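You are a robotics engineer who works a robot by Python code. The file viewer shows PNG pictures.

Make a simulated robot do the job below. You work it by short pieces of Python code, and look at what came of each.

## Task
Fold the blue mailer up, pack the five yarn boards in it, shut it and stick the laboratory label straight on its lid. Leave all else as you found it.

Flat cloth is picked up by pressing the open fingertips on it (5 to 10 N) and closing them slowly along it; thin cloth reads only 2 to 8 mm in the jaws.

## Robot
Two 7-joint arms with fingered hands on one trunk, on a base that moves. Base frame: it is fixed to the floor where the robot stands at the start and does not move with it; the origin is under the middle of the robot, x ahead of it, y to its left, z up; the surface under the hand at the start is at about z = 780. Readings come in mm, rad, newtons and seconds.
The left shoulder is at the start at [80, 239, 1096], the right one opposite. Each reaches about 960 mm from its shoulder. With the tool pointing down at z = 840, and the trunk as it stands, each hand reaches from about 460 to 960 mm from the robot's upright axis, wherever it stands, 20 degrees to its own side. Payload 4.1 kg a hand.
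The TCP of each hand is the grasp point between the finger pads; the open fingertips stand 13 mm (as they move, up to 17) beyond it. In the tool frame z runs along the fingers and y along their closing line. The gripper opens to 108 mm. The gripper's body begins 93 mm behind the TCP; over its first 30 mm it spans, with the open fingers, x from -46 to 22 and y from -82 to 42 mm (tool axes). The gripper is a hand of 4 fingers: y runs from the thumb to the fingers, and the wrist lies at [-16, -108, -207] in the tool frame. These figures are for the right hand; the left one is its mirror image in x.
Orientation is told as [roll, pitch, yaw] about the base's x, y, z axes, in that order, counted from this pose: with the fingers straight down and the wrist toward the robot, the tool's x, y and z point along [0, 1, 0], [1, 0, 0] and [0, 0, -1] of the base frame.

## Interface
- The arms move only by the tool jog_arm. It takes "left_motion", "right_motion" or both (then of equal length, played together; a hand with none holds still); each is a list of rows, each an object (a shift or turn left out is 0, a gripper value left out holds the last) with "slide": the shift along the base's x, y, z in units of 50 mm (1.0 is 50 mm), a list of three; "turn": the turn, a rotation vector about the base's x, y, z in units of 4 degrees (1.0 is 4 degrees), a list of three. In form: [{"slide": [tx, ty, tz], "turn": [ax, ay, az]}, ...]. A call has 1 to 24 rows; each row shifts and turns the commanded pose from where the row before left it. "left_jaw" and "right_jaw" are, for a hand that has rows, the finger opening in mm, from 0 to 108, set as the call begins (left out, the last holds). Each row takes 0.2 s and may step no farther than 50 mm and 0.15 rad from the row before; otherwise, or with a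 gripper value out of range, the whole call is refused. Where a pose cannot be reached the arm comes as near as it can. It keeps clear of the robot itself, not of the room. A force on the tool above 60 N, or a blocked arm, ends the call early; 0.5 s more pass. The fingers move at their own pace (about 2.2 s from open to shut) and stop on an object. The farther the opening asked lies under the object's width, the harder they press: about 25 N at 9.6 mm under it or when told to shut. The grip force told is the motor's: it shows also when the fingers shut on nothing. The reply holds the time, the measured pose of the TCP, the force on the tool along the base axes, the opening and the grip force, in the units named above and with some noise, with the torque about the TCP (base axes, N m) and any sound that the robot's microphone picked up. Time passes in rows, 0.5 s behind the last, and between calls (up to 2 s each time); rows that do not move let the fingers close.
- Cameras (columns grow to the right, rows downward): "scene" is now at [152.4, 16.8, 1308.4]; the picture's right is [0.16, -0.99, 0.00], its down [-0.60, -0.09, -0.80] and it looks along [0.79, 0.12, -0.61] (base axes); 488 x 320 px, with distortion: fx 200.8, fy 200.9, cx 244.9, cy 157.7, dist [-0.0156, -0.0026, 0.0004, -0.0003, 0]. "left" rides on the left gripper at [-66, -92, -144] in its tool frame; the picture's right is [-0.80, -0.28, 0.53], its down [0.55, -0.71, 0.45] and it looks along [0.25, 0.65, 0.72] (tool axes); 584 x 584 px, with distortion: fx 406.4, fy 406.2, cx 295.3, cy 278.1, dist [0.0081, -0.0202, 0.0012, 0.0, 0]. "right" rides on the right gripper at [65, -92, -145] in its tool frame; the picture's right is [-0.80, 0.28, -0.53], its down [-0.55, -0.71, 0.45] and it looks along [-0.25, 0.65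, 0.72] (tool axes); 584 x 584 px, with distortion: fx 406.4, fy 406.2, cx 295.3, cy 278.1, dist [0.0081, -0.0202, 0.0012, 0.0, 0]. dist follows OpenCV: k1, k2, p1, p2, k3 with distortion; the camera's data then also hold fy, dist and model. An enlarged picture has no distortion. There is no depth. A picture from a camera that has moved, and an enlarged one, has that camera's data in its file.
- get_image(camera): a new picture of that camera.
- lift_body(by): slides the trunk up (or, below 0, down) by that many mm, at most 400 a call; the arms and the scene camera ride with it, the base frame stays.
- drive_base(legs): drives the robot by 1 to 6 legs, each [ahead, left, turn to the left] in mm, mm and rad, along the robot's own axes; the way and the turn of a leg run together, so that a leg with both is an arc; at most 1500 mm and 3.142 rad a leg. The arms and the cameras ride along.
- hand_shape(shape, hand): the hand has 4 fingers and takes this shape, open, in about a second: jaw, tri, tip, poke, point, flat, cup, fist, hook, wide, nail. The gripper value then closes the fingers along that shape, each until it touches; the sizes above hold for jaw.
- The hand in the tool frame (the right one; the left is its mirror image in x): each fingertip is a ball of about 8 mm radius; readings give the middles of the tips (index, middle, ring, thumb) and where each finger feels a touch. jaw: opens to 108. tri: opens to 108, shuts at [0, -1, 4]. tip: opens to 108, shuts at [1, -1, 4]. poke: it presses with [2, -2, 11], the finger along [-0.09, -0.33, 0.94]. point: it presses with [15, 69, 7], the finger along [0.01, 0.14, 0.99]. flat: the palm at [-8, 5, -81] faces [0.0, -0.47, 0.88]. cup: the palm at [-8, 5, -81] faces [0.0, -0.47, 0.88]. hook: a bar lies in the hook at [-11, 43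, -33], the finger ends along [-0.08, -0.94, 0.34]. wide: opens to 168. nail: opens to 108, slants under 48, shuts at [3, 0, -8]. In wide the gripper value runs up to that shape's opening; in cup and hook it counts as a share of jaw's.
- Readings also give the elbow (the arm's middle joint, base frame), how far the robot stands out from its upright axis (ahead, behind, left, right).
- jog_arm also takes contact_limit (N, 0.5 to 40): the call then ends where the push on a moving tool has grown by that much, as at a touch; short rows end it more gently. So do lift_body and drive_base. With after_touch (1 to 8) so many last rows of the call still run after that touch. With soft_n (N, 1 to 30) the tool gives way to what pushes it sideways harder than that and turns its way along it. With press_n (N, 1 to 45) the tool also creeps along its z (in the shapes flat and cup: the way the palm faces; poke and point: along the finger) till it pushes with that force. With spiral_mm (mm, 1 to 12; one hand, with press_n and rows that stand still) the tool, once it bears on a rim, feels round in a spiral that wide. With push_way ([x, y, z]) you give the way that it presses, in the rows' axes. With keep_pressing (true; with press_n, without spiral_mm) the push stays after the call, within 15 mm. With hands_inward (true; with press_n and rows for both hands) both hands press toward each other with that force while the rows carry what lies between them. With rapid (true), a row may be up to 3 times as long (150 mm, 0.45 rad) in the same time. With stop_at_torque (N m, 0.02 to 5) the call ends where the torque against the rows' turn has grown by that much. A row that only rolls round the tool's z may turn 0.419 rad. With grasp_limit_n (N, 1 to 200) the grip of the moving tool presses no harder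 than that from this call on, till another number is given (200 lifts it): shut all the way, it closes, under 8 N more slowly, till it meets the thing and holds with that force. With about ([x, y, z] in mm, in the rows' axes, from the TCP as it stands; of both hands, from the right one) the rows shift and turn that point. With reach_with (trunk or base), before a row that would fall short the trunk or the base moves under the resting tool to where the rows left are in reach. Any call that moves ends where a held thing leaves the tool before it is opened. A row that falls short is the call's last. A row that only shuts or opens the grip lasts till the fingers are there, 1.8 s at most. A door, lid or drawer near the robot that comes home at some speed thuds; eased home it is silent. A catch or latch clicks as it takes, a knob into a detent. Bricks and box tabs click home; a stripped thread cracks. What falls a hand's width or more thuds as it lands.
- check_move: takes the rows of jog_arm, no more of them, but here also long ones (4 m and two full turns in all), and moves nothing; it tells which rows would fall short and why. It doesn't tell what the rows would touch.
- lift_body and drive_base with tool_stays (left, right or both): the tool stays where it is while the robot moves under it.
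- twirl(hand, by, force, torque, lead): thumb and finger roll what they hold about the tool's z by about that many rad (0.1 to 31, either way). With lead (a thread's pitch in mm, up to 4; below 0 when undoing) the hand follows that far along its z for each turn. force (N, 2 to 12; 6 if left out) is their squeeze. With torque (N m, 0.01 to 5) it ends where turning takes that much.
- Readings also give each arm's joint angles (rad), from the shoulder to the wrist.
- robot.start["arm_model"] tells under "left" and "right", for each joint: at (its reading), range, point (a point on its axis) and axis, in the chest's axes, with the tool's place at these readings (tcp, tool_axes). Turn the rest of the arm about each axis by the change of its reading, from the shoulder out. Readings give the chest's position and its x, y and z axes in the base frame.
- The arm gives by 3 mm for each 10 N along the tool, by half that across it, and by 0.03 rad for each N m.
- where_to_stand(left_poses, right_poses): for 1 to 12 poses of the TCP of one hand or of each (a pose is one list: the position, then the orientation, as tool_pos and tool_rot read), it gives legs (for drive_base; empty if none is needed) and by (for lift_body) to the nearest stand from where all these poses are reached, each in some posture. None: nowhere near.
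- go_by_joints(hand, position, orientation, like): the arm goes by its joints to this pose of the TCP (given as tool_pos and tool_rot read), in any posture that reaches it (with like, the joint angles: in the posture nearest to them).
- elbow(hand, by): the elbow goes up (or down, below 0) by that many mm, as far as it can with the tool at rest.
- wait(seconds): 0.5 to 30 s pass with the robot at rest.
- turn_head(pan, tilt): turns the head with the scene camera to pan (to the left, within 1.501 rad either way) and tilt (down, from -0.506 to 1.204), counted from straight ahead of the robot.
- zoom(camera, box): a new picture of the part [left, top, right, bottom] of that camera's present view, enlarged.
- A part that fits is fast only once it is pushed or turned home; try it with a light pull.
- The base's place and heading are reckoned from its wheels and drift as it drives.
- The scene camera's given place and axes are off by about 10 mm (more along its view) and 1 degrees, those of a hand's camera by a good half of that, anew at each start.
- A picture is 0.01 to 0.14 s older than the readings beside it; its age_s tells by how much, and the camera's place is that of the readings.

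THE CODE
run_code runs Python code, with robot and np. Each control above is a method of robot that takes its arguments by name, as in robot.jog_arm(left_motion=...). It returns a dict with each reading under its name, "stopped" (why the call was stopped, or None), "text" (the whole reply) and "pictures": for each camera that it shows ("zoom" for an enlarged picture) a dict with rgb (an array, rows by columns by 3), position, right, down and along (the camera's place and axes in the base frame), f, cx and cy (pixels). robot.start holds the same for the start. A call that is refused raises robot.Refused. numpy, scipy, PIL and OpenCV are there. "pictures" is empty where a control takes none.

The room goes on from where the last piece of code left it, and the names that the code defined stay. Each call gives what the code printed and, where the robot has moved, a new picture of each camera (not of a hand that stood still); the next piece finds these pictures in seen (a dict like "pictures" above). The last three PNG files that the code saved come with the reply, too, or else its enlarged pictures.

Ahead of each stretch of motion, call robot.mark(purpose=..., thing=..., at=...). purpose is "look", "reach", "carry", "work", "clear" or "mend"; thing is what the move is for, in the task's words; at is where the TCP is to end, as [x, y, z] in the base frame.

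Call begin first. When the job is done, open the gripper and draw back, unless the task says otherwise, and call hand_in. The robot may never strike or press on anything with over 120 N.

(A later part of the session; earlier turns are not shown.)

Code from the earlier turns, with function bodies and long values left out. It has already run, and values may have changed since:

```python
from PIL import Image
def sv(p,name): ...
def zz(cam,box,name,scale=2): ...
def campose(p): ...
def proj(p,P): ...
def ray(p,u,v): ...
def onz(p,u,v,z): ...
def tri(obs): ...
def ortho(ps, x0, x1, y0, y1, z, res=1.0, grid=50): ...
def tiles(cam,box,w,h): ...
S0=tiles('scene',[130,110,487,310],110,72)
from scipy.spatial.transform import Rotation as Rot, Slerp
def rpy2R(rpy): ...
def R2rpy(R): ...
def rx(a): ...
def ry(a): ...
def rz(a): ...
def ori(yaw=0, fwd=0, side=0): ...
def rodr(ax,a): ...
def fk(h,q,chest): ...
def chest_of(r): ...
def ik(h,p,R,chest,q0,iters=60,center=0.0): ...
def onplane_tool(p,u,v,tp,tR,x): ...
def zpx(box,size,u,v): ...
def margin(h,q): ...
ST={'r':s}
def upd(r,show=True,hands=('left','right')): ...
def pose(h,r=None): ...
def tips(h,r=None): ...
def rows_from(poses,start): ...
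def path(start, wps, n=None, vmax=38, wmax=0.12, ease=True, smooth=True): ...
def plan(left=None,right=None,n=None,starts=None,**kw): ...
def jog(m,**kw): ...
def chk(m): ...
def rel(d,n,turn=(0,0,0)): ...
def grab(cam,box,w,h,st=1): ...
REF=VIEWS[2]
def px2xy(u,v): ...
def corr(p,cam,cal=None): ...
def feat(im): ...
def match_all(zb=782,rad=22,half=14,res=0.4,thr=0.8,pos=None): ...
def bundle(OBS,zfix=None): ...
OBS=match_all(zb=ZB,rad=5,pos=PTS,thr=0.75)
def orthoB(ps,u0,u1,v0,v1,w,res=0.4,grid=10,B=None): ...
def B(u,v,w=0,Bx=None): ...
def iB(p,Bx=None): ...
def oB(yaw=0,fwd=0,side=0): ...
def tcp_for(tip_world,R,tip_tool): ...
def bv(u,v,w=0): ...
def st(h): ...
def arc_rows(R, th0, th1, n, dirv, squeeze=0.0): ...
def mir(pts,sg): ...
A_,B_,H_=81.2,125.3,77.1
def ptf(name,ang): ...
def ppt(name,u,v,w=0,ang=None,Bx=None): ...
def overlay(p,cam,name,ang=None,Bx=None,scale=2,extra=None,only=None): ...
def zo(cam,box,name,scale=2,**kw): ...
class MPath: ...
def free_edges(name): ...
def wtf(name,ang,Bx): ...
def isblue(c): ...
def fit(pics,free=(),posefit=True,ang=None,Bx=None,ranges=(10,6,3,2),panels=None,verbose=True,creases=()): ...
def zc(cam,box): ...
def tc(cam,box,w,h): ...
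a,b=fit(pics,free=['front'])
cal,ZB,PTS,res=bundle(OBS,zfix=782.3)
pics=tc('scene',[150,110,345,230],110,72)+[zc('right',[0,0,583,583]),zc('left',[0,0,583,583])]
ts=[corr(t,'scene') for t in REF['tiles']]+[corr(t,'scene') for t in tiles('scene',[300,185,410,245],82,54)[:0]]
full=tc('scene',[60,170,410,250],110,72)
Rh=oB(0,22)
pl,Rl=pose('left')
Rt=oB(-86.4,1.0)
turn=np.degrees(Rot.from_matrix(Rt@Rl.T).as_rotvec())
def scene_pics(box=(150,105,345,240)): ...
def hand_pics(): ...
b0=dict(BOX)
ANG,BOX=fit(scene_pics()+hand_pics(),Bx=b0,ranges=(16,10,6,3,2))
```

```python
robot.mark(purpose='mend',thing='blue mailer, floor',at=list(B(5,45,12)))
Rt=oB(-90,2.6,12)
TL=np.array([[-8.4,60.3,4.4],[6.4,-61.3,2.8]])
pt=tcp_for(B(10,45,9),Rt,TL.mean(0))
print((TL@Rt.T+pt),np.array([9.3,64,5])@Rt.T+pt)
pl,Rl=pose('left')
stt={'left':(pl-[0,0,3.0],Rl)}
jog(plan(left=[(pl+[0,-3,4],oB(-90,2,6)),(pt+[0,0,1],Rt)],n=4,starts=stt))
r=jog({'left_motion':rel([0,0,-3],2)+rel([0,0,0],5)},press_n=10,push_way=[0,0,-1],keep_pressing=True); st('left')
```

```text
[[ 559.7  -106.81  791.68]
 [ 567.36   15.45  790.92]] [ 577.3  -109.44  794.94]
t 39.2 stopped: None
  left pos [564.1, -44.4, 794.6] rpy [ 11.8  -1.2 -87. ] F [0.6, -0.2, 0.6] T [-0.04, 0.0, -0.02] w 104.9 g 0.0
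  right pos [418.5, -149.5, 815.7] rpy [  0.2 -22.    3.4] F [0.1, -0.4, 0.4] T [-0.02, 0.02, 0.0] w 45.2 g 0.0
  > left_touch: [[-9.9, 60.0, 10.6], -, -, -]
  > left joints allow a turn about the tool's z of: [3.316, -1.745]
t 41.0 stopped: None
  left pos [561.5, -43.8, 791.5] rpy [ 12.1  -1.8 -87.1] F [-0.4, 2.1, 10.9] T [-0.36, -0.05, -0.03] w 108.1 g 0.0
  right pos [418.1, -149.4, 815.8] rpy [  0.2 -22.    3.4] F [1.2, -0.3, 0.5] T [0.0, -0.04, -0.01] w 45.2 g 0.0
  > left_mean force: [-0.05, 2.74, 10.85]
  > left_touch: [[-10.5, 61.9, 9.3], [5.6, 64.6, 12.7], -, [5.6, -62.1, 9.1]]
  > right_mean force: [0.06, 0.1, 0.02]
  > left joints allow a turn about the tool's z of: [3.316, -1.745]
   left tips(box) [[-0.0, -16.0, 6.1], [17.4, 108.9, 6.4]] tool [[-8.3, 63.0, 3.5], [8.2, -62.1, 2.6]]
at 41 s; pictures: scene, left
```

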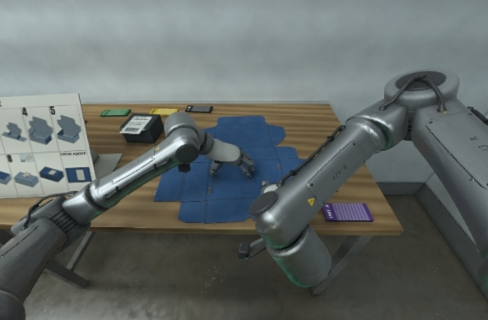

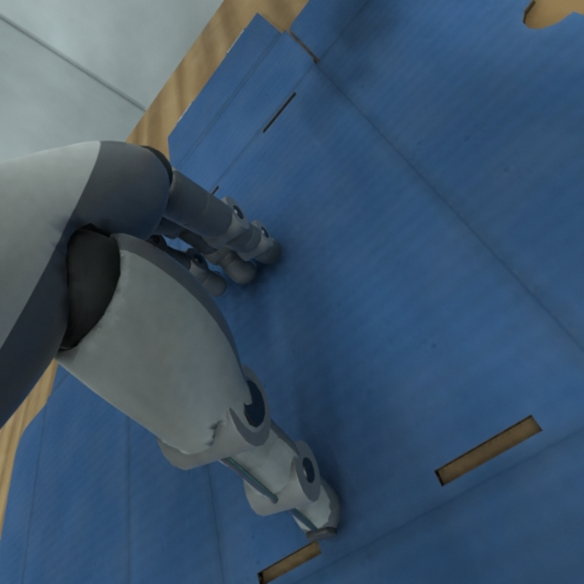

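```python
robot.mark(purpose='work',thing='blue mailer',at=[420,35,792])
pl,Rl=pose('left')
Rt=oB(-90.6,2.9,16)
turn=np.degrees(Rot.from_matrix(Rt@Rl.T).as_rotvec()); turn[2]=0; print(turn)
r=jog({'left_motion':rel([0,0,-0.3],2,turn)+rel([0,14,0],5,(0,0,-4.2))+rel([0,0,0],2)},press_n=9,push_way=[0,0,-1],keep_pressing=True); st('left')
b0=dict(BOX); b0['c']=BOX['c']+np.array([-3,12]); b0['yaw']-=3.5
ANG,BOX=fit(scene_pics()+hand_pics(),Bx=b0,ranges=(20,12,6,3,2))
zo('scene',[150,105,345,240],'z1.png');
```

```text
[-0.78 -3.97  0.  ]
t 43.3 stopped: None
  left pos [561.4, -31.0, 793.2] rpy [ 15.9  -2.1 -91.6] F [1.4, -2.4, 8.2] T [0.06, -0.02, 0.04] w 103.7 g 0.2
  right pos [418.4, -149.9, 815.6] rpy [  0.2 -22.    3.4] F [-1.3, 0.3, 0.3] T [0.0, -0.02, -0.03] w 45.2 g 0.0
  > left_mean force: [-0.24, -3.66, 8.96]
  > left_touch: [[-10.2, 60.5, 9.2], -, -, [3.6, -68.3, 9.4]]
  > right_mean force: [-0.25, 0.08, -0.04]
  > left joints allow a turn about the tool's z of: [4.014, -1.92]
   left tips(box) [[-4.0, 0.2, 7.1], [21.4, 120.6, 9.0]] tool [[-8.7, 60.3, 3.8], [6.9, -61.7, 1.6]]
fit c [556.5 -88.2] yaw 3.09 {} inliers {'floor': '92/107', 'lid': '3/10', 'tuck': '54/157', 'beL': '19/46', 'sL': '29/40', 'iL': '32/47', 'dL': '27/41', 'back': '3/9', 'beR': '24/52', 'sR': '34/42', 'iR': '28/83', 'dR': '34/63', 'front': '28/50', 'feL': '37/39', 'feR': '10/45'}
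at 43 s; pictures: scene, left, z1.png
```

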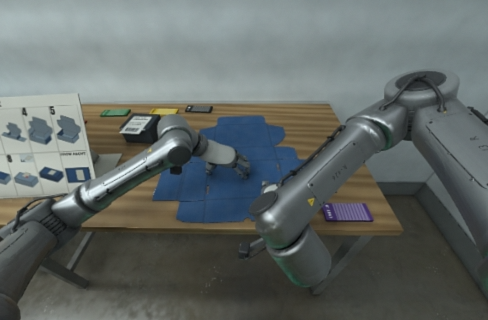

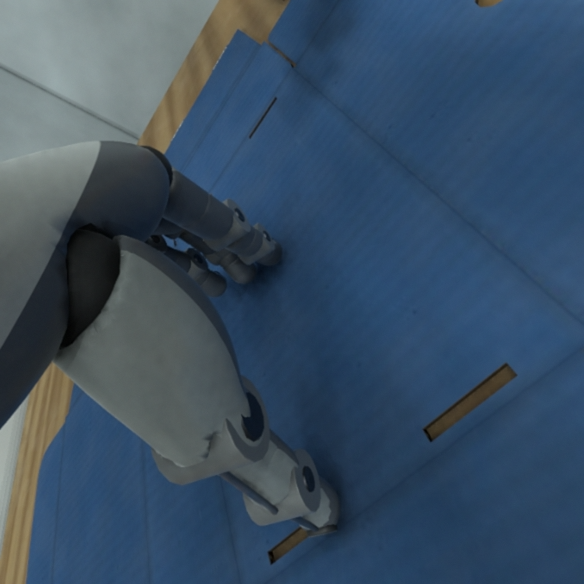

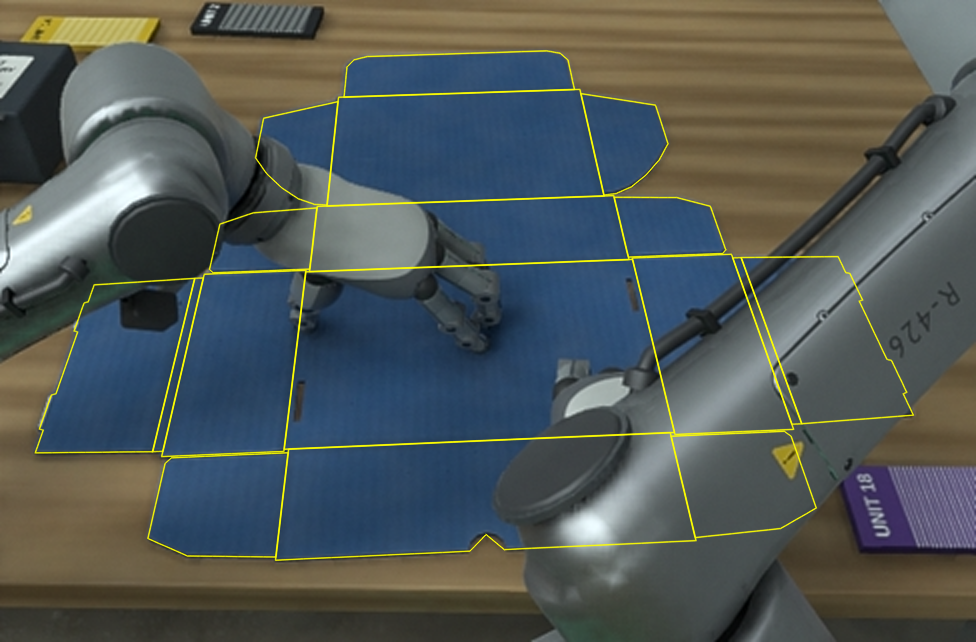

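```python
def cmd(h,r=None):
    r=r or ST['r']; p,R=pose(h,r); F=np.array(r.get(h+'_mean force',r[h+'_ft_force']),float); T=np.array(r[h+'_ft_torque'],float)
    if np.linalg.norm(F)<2.0: return p,R
    Ft=F@R; return p-R@(Ft*[0.15,0.15,0.3]),Rot.from_rotvec(-0.03*T).as_matrix()@R
def plan(left=None,right=None,n=None,starts=None,**kw):
    st_={h:(starts or {}).get(h) or cmd(h) for h in ('left','right')}
    w={'left':left,'right':right}
    if n is None: n=max(len(path(st_[h],w[h],**kw)) for h in w if w[h] is not None)
    return {h+'_motion':rows_from(path(st_[h],w[h],n=n,**kw),st_[h]) for h in w if w[h] is not None}
NI_R=np.array([0.5,27.7,0.7]); NI_L=np.array([-12.5,39.5,13.0])
Rr_=ori(0,-8); Rl_=ori(-3,-5)
pr_=tcp_for(B(91,-211,4),Rr_,NI_R); pl_=tcp_for(B(84,226,4),Rl_,NI_L)
robot.mark(purpose='reach',thing='blue mailer, far edges of the side flaps',at=list(pr_))
pl,Rl=pose('left')
m=plan(left=[(pl+[5,15,22],ori(-80,0,10)),(pl_+[0,-10,18],ori(-12,-5)),(pl_,Rl_)],right=[(pr_+[-8,5,20],ori(0,-5)),(pr_,Rr_)])
print(len(m['left_motion'])); chk(m)
jog(m,left_jaw=60)
r=jog({'left_motion':rel([0,0,-6],3)+rel([0,0,0],4),'right_motion':rel([0,0,-6],3)+rel([0,0,0],4)},press_n=3,push_way=[0,0,-1],keep_pressing=True); st('left'); st('right')
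```

```text
17
every row is in reach
left fingertips at the last pose, as now bent (base frame): [[651.0, 145.0, 791.0], [652.0, 163.0, 791.0], [654.0, 182.0, 795.0], [531.0, 167.0, 804.0]]
right fingertips at the last pose, as now bent (base frame): [[662.0, -294.0, 794.0], [635.0, -303.0, 841.0], [632.0, -321.0, 851.0], [602.0, -295.0, 803.0]]
t 47.3 stopped: None
  left pos [591.2, 157.4, 801.3] rpy [-0.2  5.1 -3. ] F [0.5, 0.1, -0.6] T [0.0, 0.01, -0.02] w 60.0 g 0.1
  right pos [632.0, -294.6, 790.6] rpy [-0.1  8.1  0.1] F [0.5, -0.1, 0.0] T [-0.02, 0.03, -0.01] w 45.5 g 0.1
  > left joints allow a turn about the tool's z of: [3.84, -1.92]
  > right joints allow a turn about the tool's z of: [2.618, -0.524]
t 49.2 stopped: None
  left pos [591.5, 158.0, 795.7] rpy [-0.2  5.  -3.1] F [-0.9, -1.1, 3.2] T [0.04, -0.13, -0.04] w 59.5 g 0.0
  right pos [631.7, -295.2, 785.9] rpy [0.  7.7 0.1] F [1.0, -0.2, 5.1] T [0.01, -0.12, -0.01] w 44.4 g 0.0
  > left_mean force: [-0.16, 0.25, 3.99]
  > left_touch: [-, [13.7, 36.7, 12.7], -, -]
  > right_mean force: [0.65, -0.66, 4.99]
  > right_touch: [[4.3, 27.8, 0.8], -, -, -]
  > left joints allow a turn about the tool's z of: [3.84, -0.698]
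  > right joints allow a turn about the tool's z of: [2.618, -0.524]
   left tips(box) [[85.4, 231.9, 7.1], [10.4, 252.1, 13.9]] tool [[-8.0, 38.7, 3.0], [4.0, -38.3, 2.8]]
   right tips(box) [[93.5, -212.0, 6.8], [34.1, -210.7, 17.0]] tool [[0.3, 28.9, -7.2], [-1.5, -31.3, -9.3]]
at 49 s; pictures: scene, right, left
```

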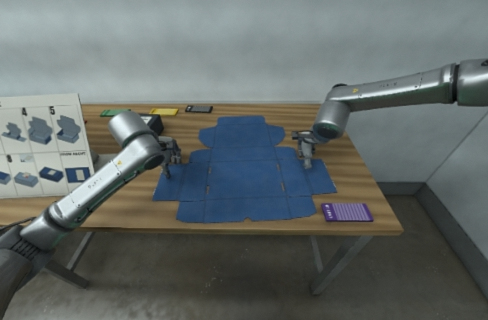

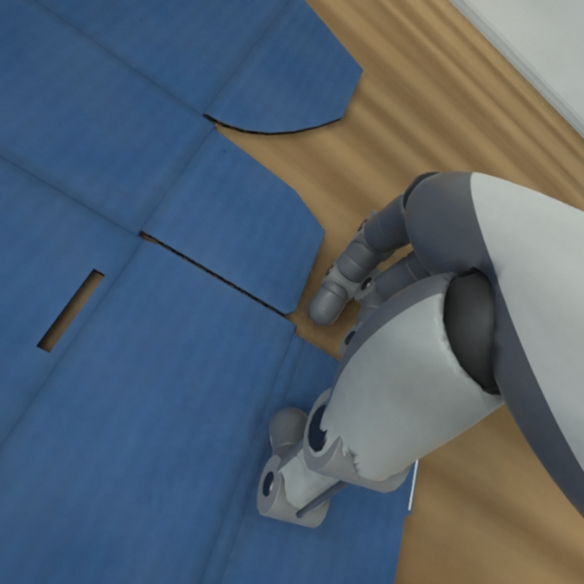

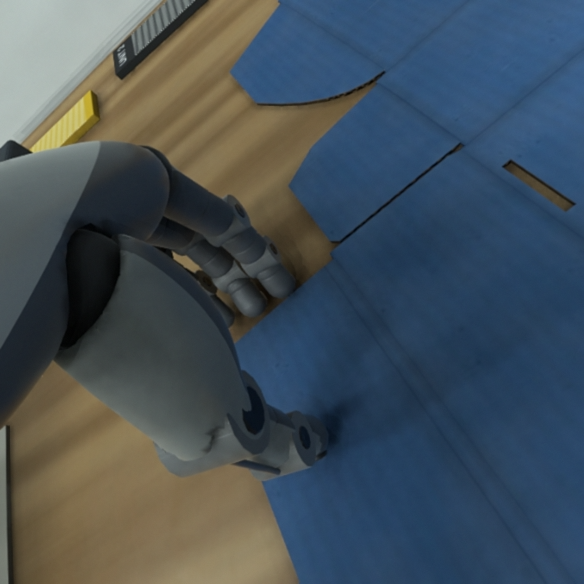

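```python
robot.mark(purpose='work',thing='blue mailer',at=[466,-210,786])
r=jog({'left_motion':rel([-2,0,0],3)+rel([-4,14,0],5)+rel([0,0,0],1),'right_motion':rel([-14,8,0],3)+rel([-22,14,0],5)+rel([0,0,0],1)},press_n=2.5,push_way=[0,0,-1],keep_pressing=True); st('left'); st('right')
b0=dict(BOX); b0['c']=np.array([543.,-73]); b0['yaw']=0
ANG,BOX=fit(scene_pics()+hand_pics(),Bx=b0,ranges=(20,12,6,3,2))
zo('scene',[150,105,380,240],'z1.png');
```

```text
t 51.5 stopped: None
  left pos [584.9, 171.2, 796.8] rpy [-0.2  5.  -3.1] F [-0.2, -1.2, 3.0] T [-0.06, -0.12, -0.04] w 59.9 g 0.1
  right pos [595.4, -273.8, 785.8] rpy [-0.1  8.   0.1] F [0.7, -0.9, 3.3] T [-0.01, -0.07, -0.04] w 45.3 g 0.0
  > left_touch: [[-12.8, 39.3, 13.1], [15.0, 36.0, 12.3], -, -]
  > right_touch: [[2.5, 29.1, -1.7], -, -, -]
  > left joints allow a turn about the tool's z of: [3.84, -0.698]
  > right joints allow a turn about the tool's z of: [5.585, -0.524]
   left tips(box) [[78.2, 245.0, 6.6], [4.6, 265.6, 15.0]] tool [[-8.5, 37.6, 4.7], [4.0, -38.3, 2.8]]
   right tips(box) [[58.9, -189.3, 6.8], [-1.0, -187.3, 17.1]] tool [[-0.3, 29.4, -7.5], [-1.5, -31.3, -9.3]]
fit c [539.2 -69.1] yaw 0.16 {} inliers {'floor': '108/116', 'back': '8/12', 'lid': '1/4', 'tuck': '57/86', 'beL': '54/78', 'sL': '45/48', 'iL': '36/58', 'dL': '65/88', 'beR': '65/74', 'sR': '33/48', 'iR': '53/68', 'dR': '66/90', 'front': '53/53', 'feL': '29/39', 'feR': '38/39'}
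at 51 s; pictures: scene, right, left, z1.png
```

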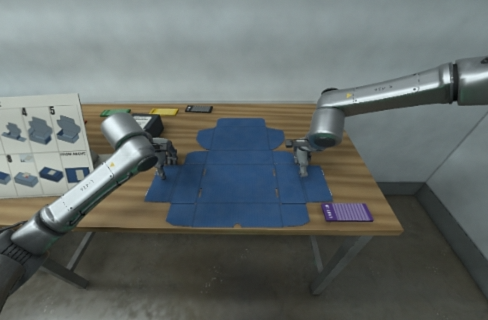

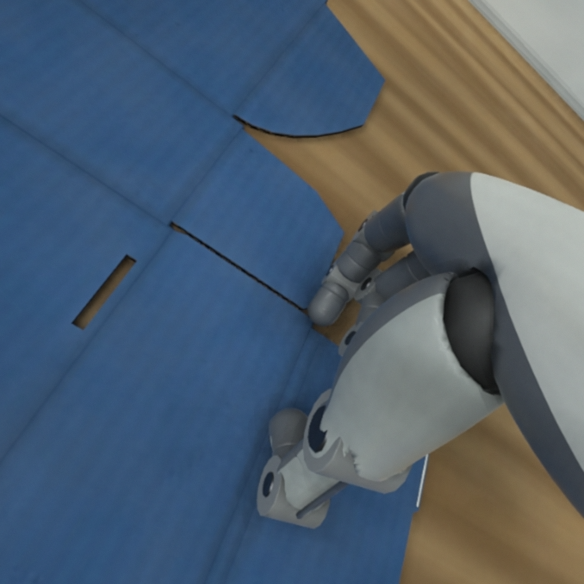

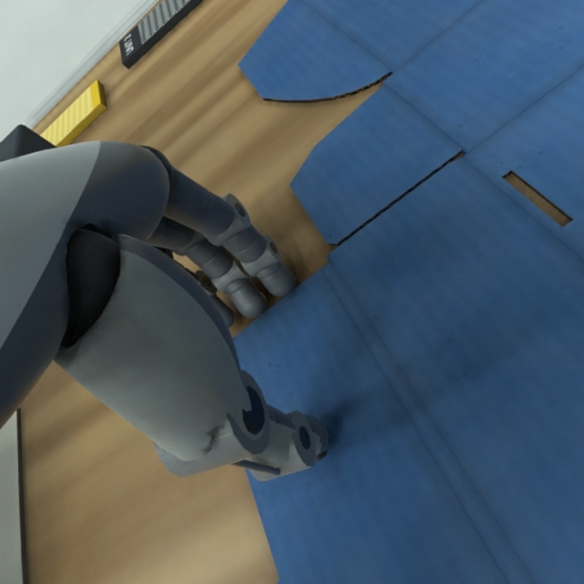

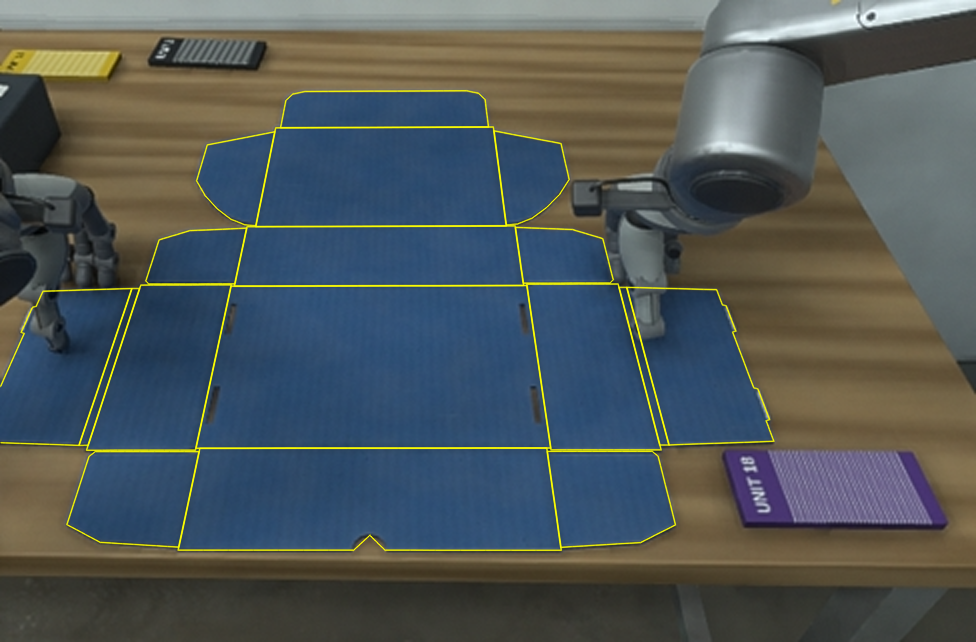

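```python
upd(robot.drive_base(legs=[[0,60,0]])); st('left'); st('right')
print(ST['r']['robot x, y, heading'])
b0=dict(BOX); b0['c']=BOX['c']+[0,60]
ANG,BOX=fit(scene_pics((130,105,345,240))+hand_pics(),Bx=b0,ranges=(20,12,6,3,2))
zo('scene',[150,105,410,260],'z1.png');
```

```text
t 53.1 stopped: None
  left pos [585.8, 231.4, 795.9] rpy [-0.2  5.  -3.1] F [0.0, -1.6, 2.2] T [-0.01, -0.1, 0.0] w 59.9 g 0.0
  right pos [596.6, -211.9, 784.8] rpy [-0.1  8.1  0.1] F [1.3, 1.2, 1.6] T [0.02, -0.08, 0.03] w 46.3 g 0.1
  > left_touch: [[-13.0, 39.5, 13.6], [14.9, 37.5, 13.4], -, -]
  > right_touch: [[3.6, 28.3, 0.8], -, -, -]
   left tips(box) [[84.1, 289.5, 6.6], [9.3, 306.5, 14.2]] tool [[-8.8, 37.7, 3.7], [4.0, -38.3, 2.8]]
   right tips(box) [[87.9, -141.5, 5.4], [27.3, -144.4, 16.1]] tool [[1.5, 30.2, -7.2], [-1.5, -31.3, -9.3]]
[-29.1, -34.8, -0.005]
fit c [532.1  -5.1] yaw 2.3 {} inliers {'floor': '168/193', 'back': '14/17', 'lid': '2/9', 'tuck': '59/133', 'beL': '45/110', 'sL': '57/68', 'iL': '43/74', 'dL': '81/135', 'beR': '88/108', 'sR': '60/67', 'dR': '83/132', 'iR': '54/68', 'front': '88/88', 'feL': '40/51', 'feR': '39/50'}
at 53 s; pictures: scene, right, left, z1.png
```

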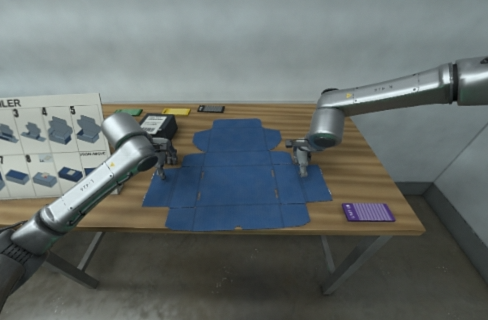

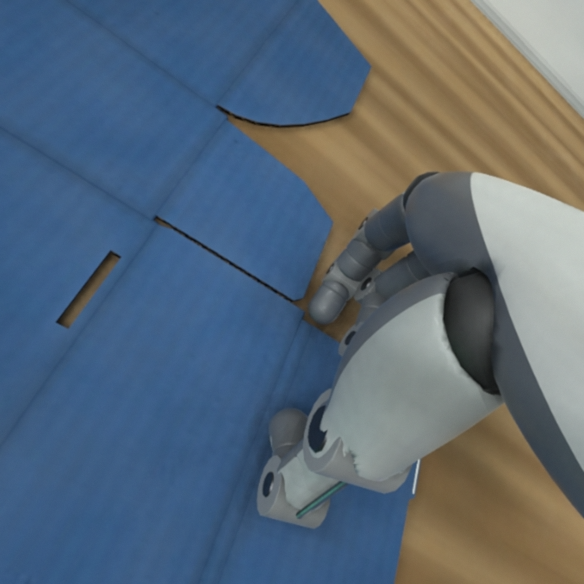

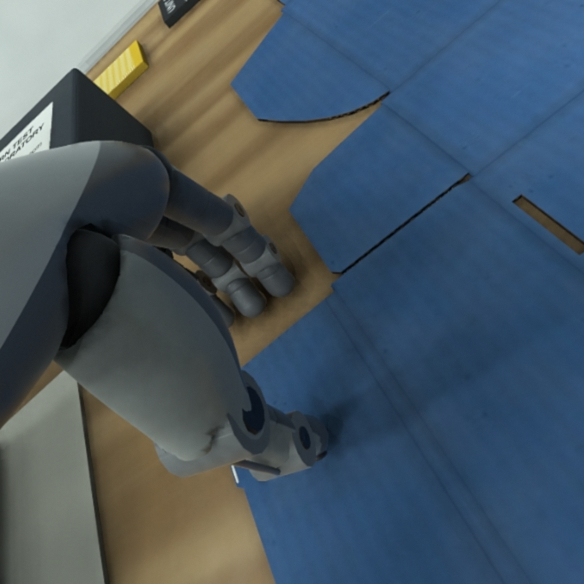

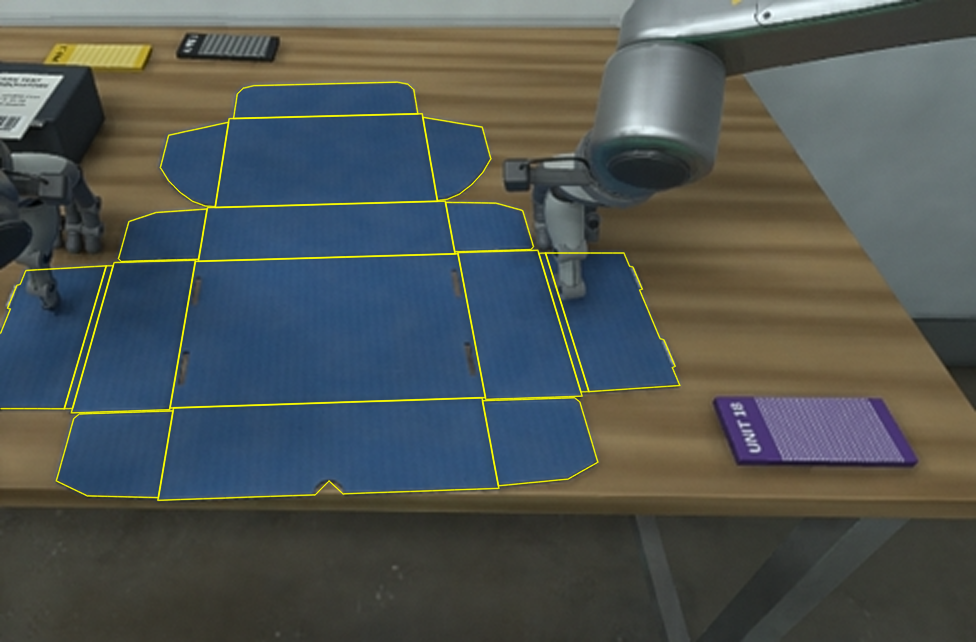

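```python
upd(robot.drive_base(legs=[[-128,0,0]])); st('left'); st('right')
print(ST['r']['robot x, y, heading'],ST['r']['chest position'])
b0=dict(BOX); b0['c']=np.array([412.,-5]); b0['yaw']=0
ANG,BOX=fit(scene_pics((130,105,345,240))+hand_pics(),free=['front'],Bx=b0,ranges=(20,12,6,3,2))
zo('scene',[120,105,380,260],'z1.png')
Image.fromarray(ortho(tc('scene',[100,160,380,240],110,72),240,560,-480,420,780,0.85,grid=50)).save('o1.png')
```

```text
t 56.8 stopped: None
  left pos [457.3, 233.4, 799.2] rpy [-0.3  4.9 -2.9] F [-2.6, 0.5, 6.3] T [-0.02, -0.21, 0.0] w 58.8 g 0.1
  right pos [469.0, -210.0, 786.2] rpy [0.  8.  0.3] F [-2.6, 0.1, 4.4] T [0.03, -0.15, 0.06] w 43.9 g 0.1
  > left_touch: [[-13.4, 39.0, 12.6], [13.9, 36.3, 12.9], -, -]
  > right_touch: [[4.0, 25.8, -0.5], -, -, -]
   left tips(box) [[-30.0, 228.8, 9.4], [-103.0, 248.8, 17.3]] tool [[-9.3, 36.7, 4.4], [4.0, -38.3, 2.8]]
   right tips(box) [[-42.5, -202.2, 8.2], [-101.0, -202.7, 17.5]] tool [[1.0, 27.9, -8.3], [-1.5, -31.3, -9.3]]
[-158.0, -40.7, 0.001] [-155.0, -38.4, 1090.6]
fit c [421.2  -1.3] yaw 0.09 {'front': -0.1} inliers {'floor': '183/186', 'back': '17/18', 'lid': '4/8', 'tuck': '84/131', 'beL': '88/117', 'sL': '65/69', 'iL': '46/61', 'dL': '84/134', 'beR': '100/107', 'sR': '52/69', 'dR': '98/133', 'iR': '44/64', 'front': '88/88', 'feL': '50/50', 'feR': '40/53'}
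at 57 s; pictures: scene, right, left, z1.png, o1.png
```

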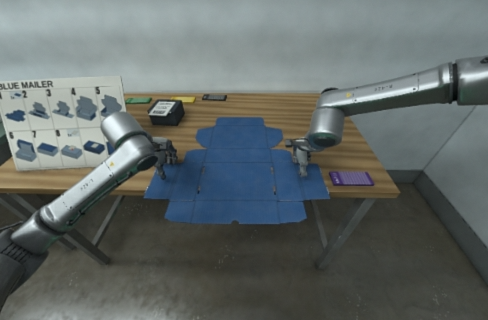

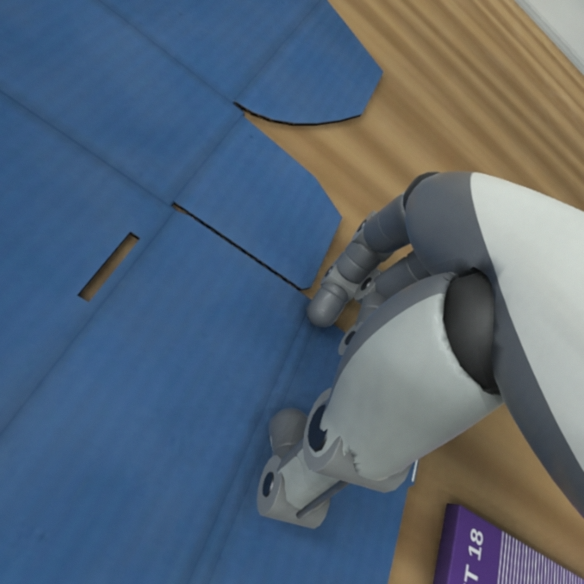

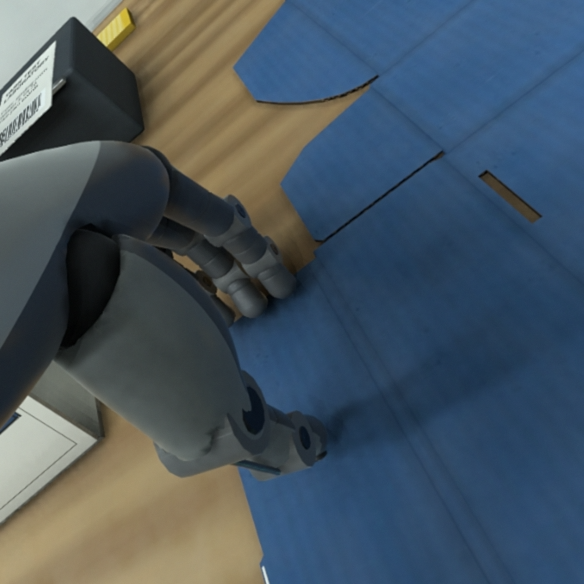

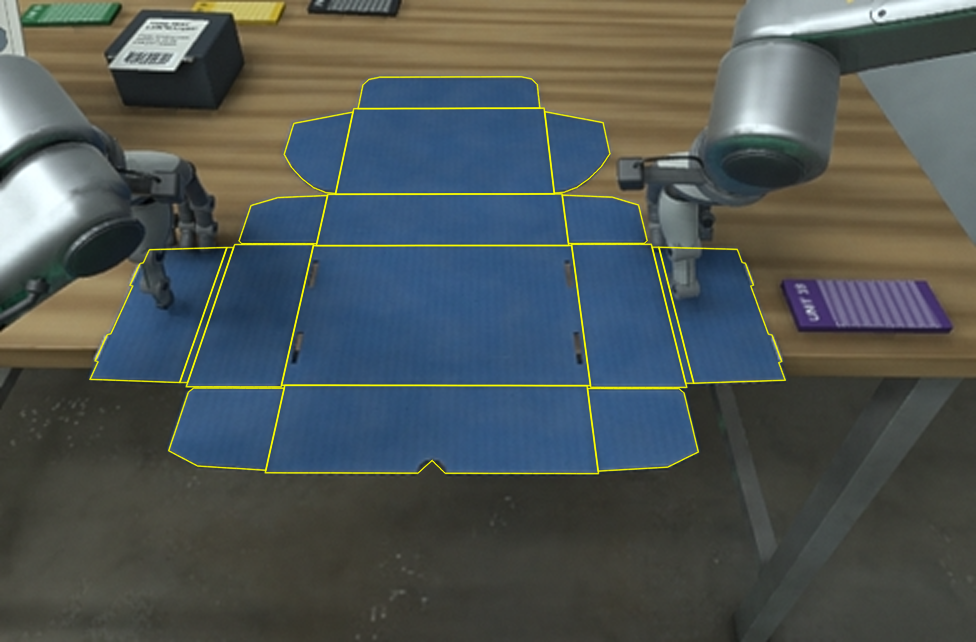

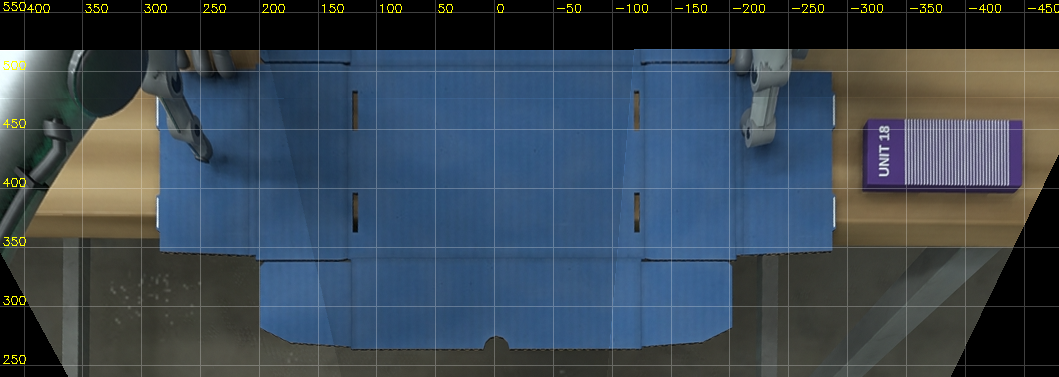

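```python
ANG['front']=0.
TH45=np.array([-1.2,-31.2,-9.0]); IX45=np.array([0.3,30.0,-8.6])
Rh=oB(0,24)
pl,Rl=cmd('left'); pr,Rr=cmd('right')
robot.mark(purpose='reach',thing='blue mailer, front wall',at=list(tcp_for(B(-148,-45,-12),Rh,TH45)))
m=plan(left=[(pl+[-5,-15,25],ori(-12,-4)),(B(12,70,35),oB(-78)),(B(10,62,17),oB(-85))],
       right=[(pr+[-15,10,25],ori(0,-4)),(tcp_for(B(-165,-52,32),oB(0,21),TH45),oB(0,21)),(tcp_for(B(-173,-45,5),Rh,TH45),Rh),(tcp_for(B(-172,-45,-12),Rh,TH45),Rh)])
print(len(m['left_motion'])); chk(m)
jog(m)
r=jog({'left_motion':rel([0,0,-5],2)+rel([0,0,0],4)},press_n=12,push_way=[0,0,-1],keep_pressing=True); st('left'); st('right')
```

```text
15
every row is in reach
left fingertips at the last pose, as now bent (base frame): [[425.0, 23.0, 797.0], [444.0, 24.0, 797.0], [461.0, 24.0, 801.0], [432.0, 98.0, 797.0]]
right fingertips at the last pose, as now bent (base frame): [[303.0, -44.0, 795.0], [256.0, -54.0, 821.0], [249.0, -72.0, 828.0], [249.0, -46.0, 772.0]]
t 60.3 stopped: None
  left pos [431.1, 60.2, 799.7] rpy [  0.1  -0.3 -85.3] F [-0.8, -0.4, -0.4] T [-0.01, 0.01, 0.0] w 61.1 g 0.0
  right pos [280.2, -45.0, 775.3] rpy [  0.2 -24.4   0.3] F [0.9, -0.2, 0.7] T [-0.01, -0.01, -0.03] w 46.4 g 0.1
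  > left joints allow a turn about the tool's z of: [2.967, -1.745]
  > right joints allow a turn about the tool's z of: [5.411, -0.698]
t 61.9 stopped: None
  left pos [432.4, 61.3, 795.8] rpy [  0.   -0.3 -84.9] F [-1.0, -0.4, 11.1] T [0.1, -0.03, 0.03] w 60.6 g 0.0
  right pos [279.8, -45.2, 774.9] rpy [  0.1 -24.4   0.3] F [0.3, 0.4, -0.1] T [-0.02, 0.03, 0.03] w 46.4 g 0.0
  > left_mean force: [-1.03, -0.38, 14.01]
  > left_touch: [[-13.6, 40.4, 13.0], [12.3, 37.4, 12.2], -, [0.0, -43.0, 12.0]]
  > right_mean force: [0.06, 0.04, -0.05]
  > left joints allow a turn about the tool's z of: [2.967, -1.745]
   left tips(box) [[5.4, 23.7, 10.4], [12.0, 101.0, 10.5]] tool [[-9.3, 38.2, 3.3], [4.0, -38.3, 2.8]]
   right tips(box) [[-117.8, -43.8, 12.8], [-173.8, -45.3, -11.8]] tool [[-0.2, 29.9, -8.6], [-1.5, -31.3, -9.3]]
at 62 s; pictures: scene, right, left
```

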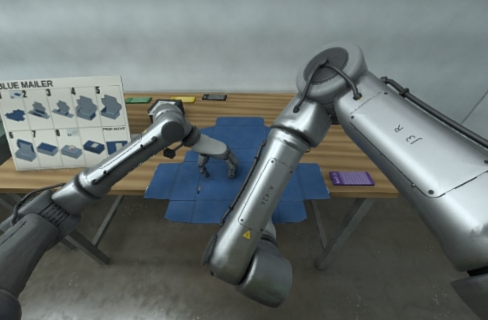

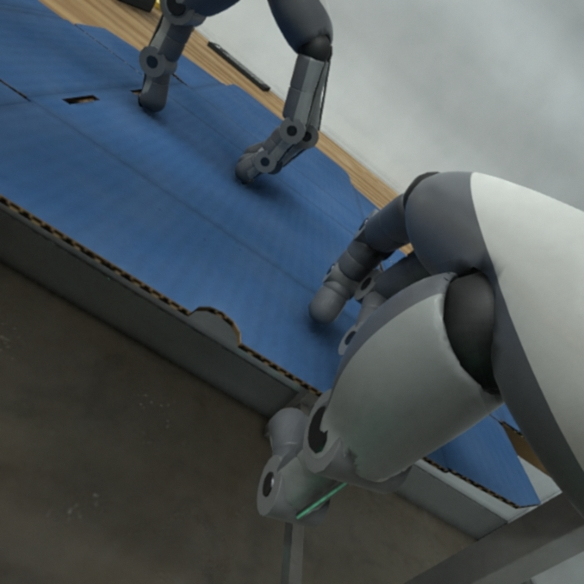

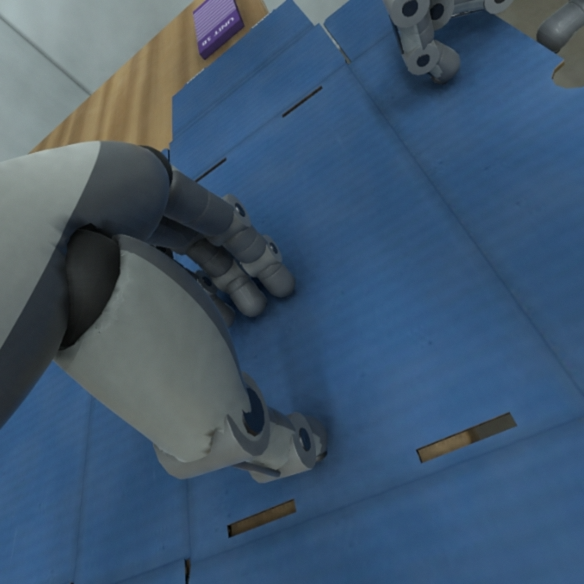

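```python
def front_pt(th,r=66,off=8.5,v=-45):
    t=np.radians(th); return B(-A_-r*np.cos(t)-off*np.sin(t),v,-1+r*np.sin(t)-off*np.cos(t))
def fp(th,tilt,**k):
    R=oB(0,tilt); return (tcp_for(front_pt(th,**k),R,TH45),R)
robot.mark(purpose='work',thing='blue mailer, front wall',at=list(fp(100,8)[0]))
m=plan(right=[(tcp_for(B(-149,-45,-12),Rh,TH45),Rh)]+[fp(t,24-t*0.16) for t in (5,15,25,35,45,55)],n=12)
m['right_motion']+=rel([0,0,0],5)
jog(m); st('right')
a0=dict(ANG); a0['front']=55
a,b=fit(scene_pics((140,105,345,240))+hand_pics(),free=['front','feL','feR'],ang=a0,ranges=(12,6,3,2))
zo('left',[0,0,583,583],'z1.png',scale=1.5,ang=a,Bx=b);
```

```text
t 65.4 stopped: None
  left pos [432.8, 59.0, 798.1] rpy [  0.3  -0.7 -84.7] F [2.0, -0.9, 12.6] T [-0.07, 0.06, 0.1] w 60.2 g 0.1
  right pos [328.0, -46.7, 830.4] rpy [ -0.4 -15.5   0.2] F [-2.5, -1.3, -4.0] T [0.0, -0.13, 0.06] w 46.2 g 0.1
  > left_mean force: [1.47, -0.63, 12.35]
  > left_touch: [[-12.8, 39.6, 12.7], -, -, [0.2, -43.0, 11.3]]
  > right_mean force: [-2.81, -1.2, -4.63]
  > right_touch: [-, -, -, [-0.6, -25.0, -12.3]]
  > right joints allow a turn about the tool's z of: [4.712, -2.793]
   right tips(box) [[-66.7, -45.3, 64.4], [-125.9, -46.8, 48.7]] tool [[-0.2, 29.9, -8.6], [-1.5, -31.3, -9.3]]
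fit c [423.4  -2.9] yaw 0.99 {'front': 36.1, 'feL': 5.3, 'feR': -2.9} inliers {'floor': '64/104', 'lid': '2/5', 'tuck': '77/96', 'beL': '24/57', 'sL': '23/26', 'iL': '10/44', 'dL': '18/31', 'beR': '24/37', 'sR': '7/45', 'iR': '45/135', 'feL': '6/12', 'back': '2/4', 'dR': '9/13', 'front': '3/3', 'feR': '7/9'}
at 65 s; pictures: scene, right, left, z1.png
```

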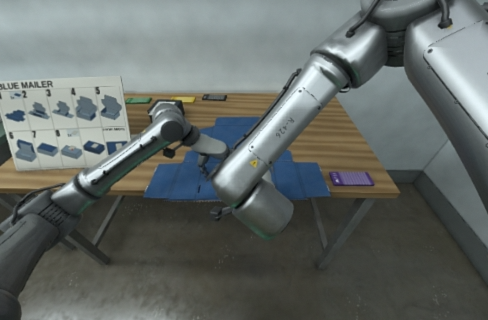

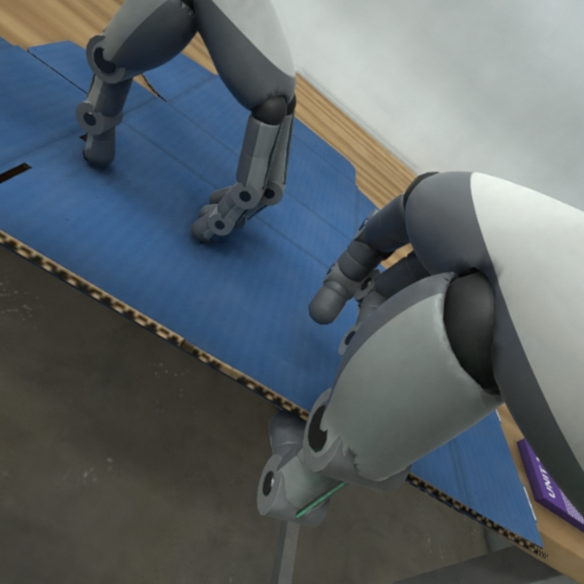

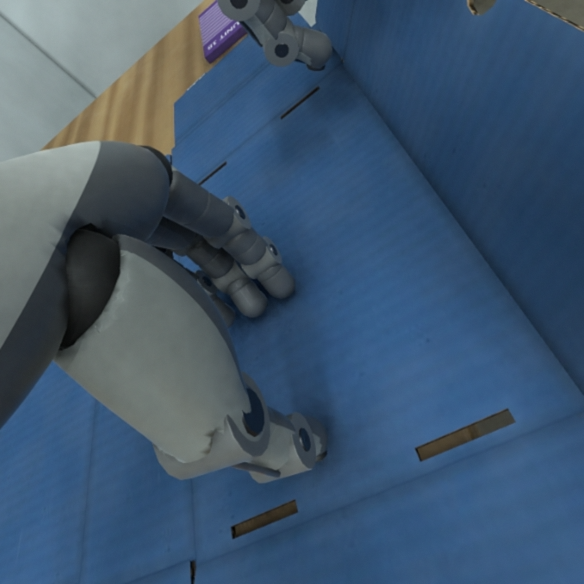

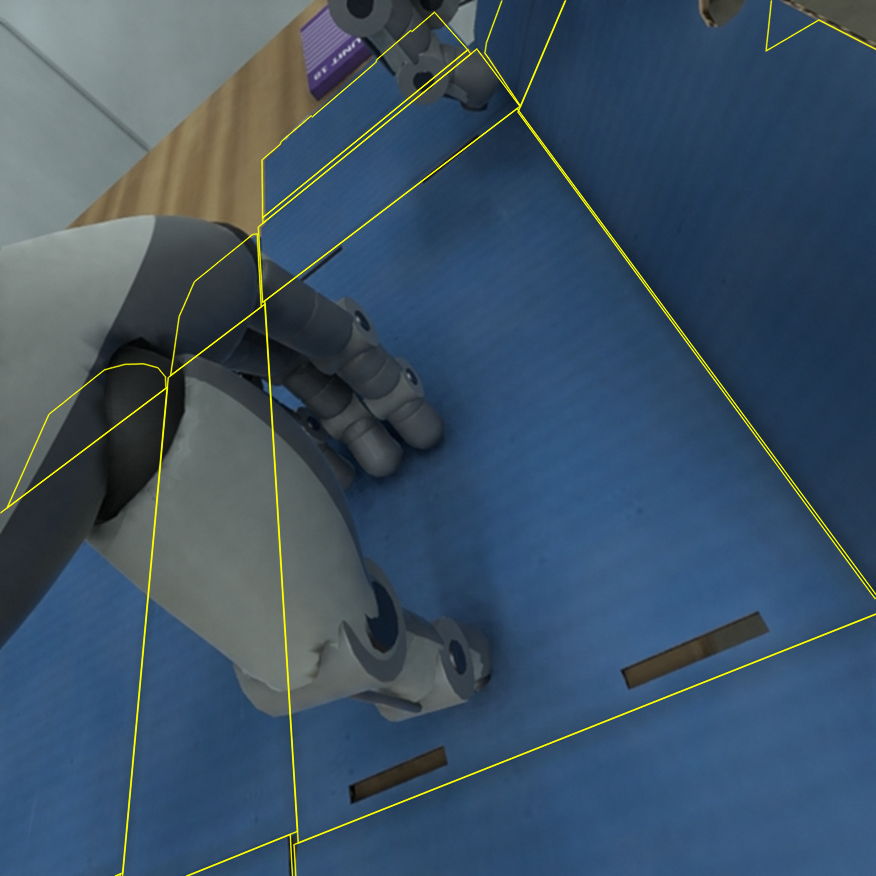

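```python
jog({'left_motion':rel([0,0,-2],2)+rel([0,0,0],1)},press_n=20,push_way=[0,0,-1],keep_pressing=True)
m=plan(right=[fp(t,24-t*0.16) for t in (65,75,85,95,105,112)],n=9)
m['right_motion']+=rel([0,0,0],4)
jog(m); st('right')
a0=dict(ANG); a0['front']=110
a,b=fit(scene_pics((140,105,345,240))+hand_pics(),free=['front'],ang=a0,ranges=(12,6,3,2))
zo('left',[0,0,583,583],'z1.png',scale=1.5,ang=a,Bx=b);
zo('scene',[140,130,345,240],'z2.png',ang=a,Bx=b);
```

```text
t 66.5 stopped: None
  left pos [431.5, 59.4, 795.4] rpy [  0.4  -0.1 -85.1] F [1.4, -0.7, 16.5] T [-0.14, 0.03, -0.05] w 60.1 g 0.1
  right pos [327.9, -46.5, 830.4] rpy [ -0.4 -15.5   0.2] F [-2.3, -1.3, -4.4] T [0.02, -0.11, 0.03] w 45.7 g 0.2
  > left_touch: [[-12.9, 38.3, 13.2], [9.6, 36.8, 12.8], -, [0.4, -42.1, 13.3]]
  > right_touch: [-, -, -, [-0.6, -23.6, -11.2]]
  > left joints allow a turn about the tool's z of: [2.967, -1.92]
t 69.6 stopped: None
  left pos [431.8, 59.1, 794.9] rpy [  0.3  -0.3 -85.1] F [-0.2, -1.4, 20.7] T [0.15, 0.03, 0.04] w 60.5 g 0.0
  right pos [388.8, -44.9, 840.5] rpy [ 0.4 -6.2 -0.1] F [-3.6, 0.0, 0.5] T [-0.03, 0.0, 0.01] w 45.8 g 0.0
  > left_mean force: [-0.45, -1.57, 20.81]
  > left_touch: [[-13.2, 41.3, 12.6], [11.0, 36.1, 13.2], -, [0.0, -42.7, 11.7]]
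  > right_mean force: [-3.95, 0.43, -0.34]
  > right_touch: [-, -, -, [-6.3, -25.8, -1.8]]
  > right joints allow a turn about the tool's z of: [5.236, -2.967]
   right tips(box) [[-3.7, -43.9, 70.0], [-64.5, -44.5, 64.1]] tool [[-0.2, 29.9, -8.6], [-0.9, -31.2, -9.3]]
fit c [424.2  -2.5] yaw 1.08 {'front': 109.8} inliers {'floor': '35/54', 'lid': '3/4', 'tuck': '28/69', 'beL': '14/34', 'sL': '30/31', 'iL': '22/61', 'dL': '4/12', 'beR': '19/21', 'sR': '19/34', 'iR': '69/117', 'dR': '30/44', 'front': '84/95', 'feL': '38/43', 'feR': '48/65', 'back': '0/3'}
at 70 s; pictures: scene, right, left, z1.png, z2.png
```

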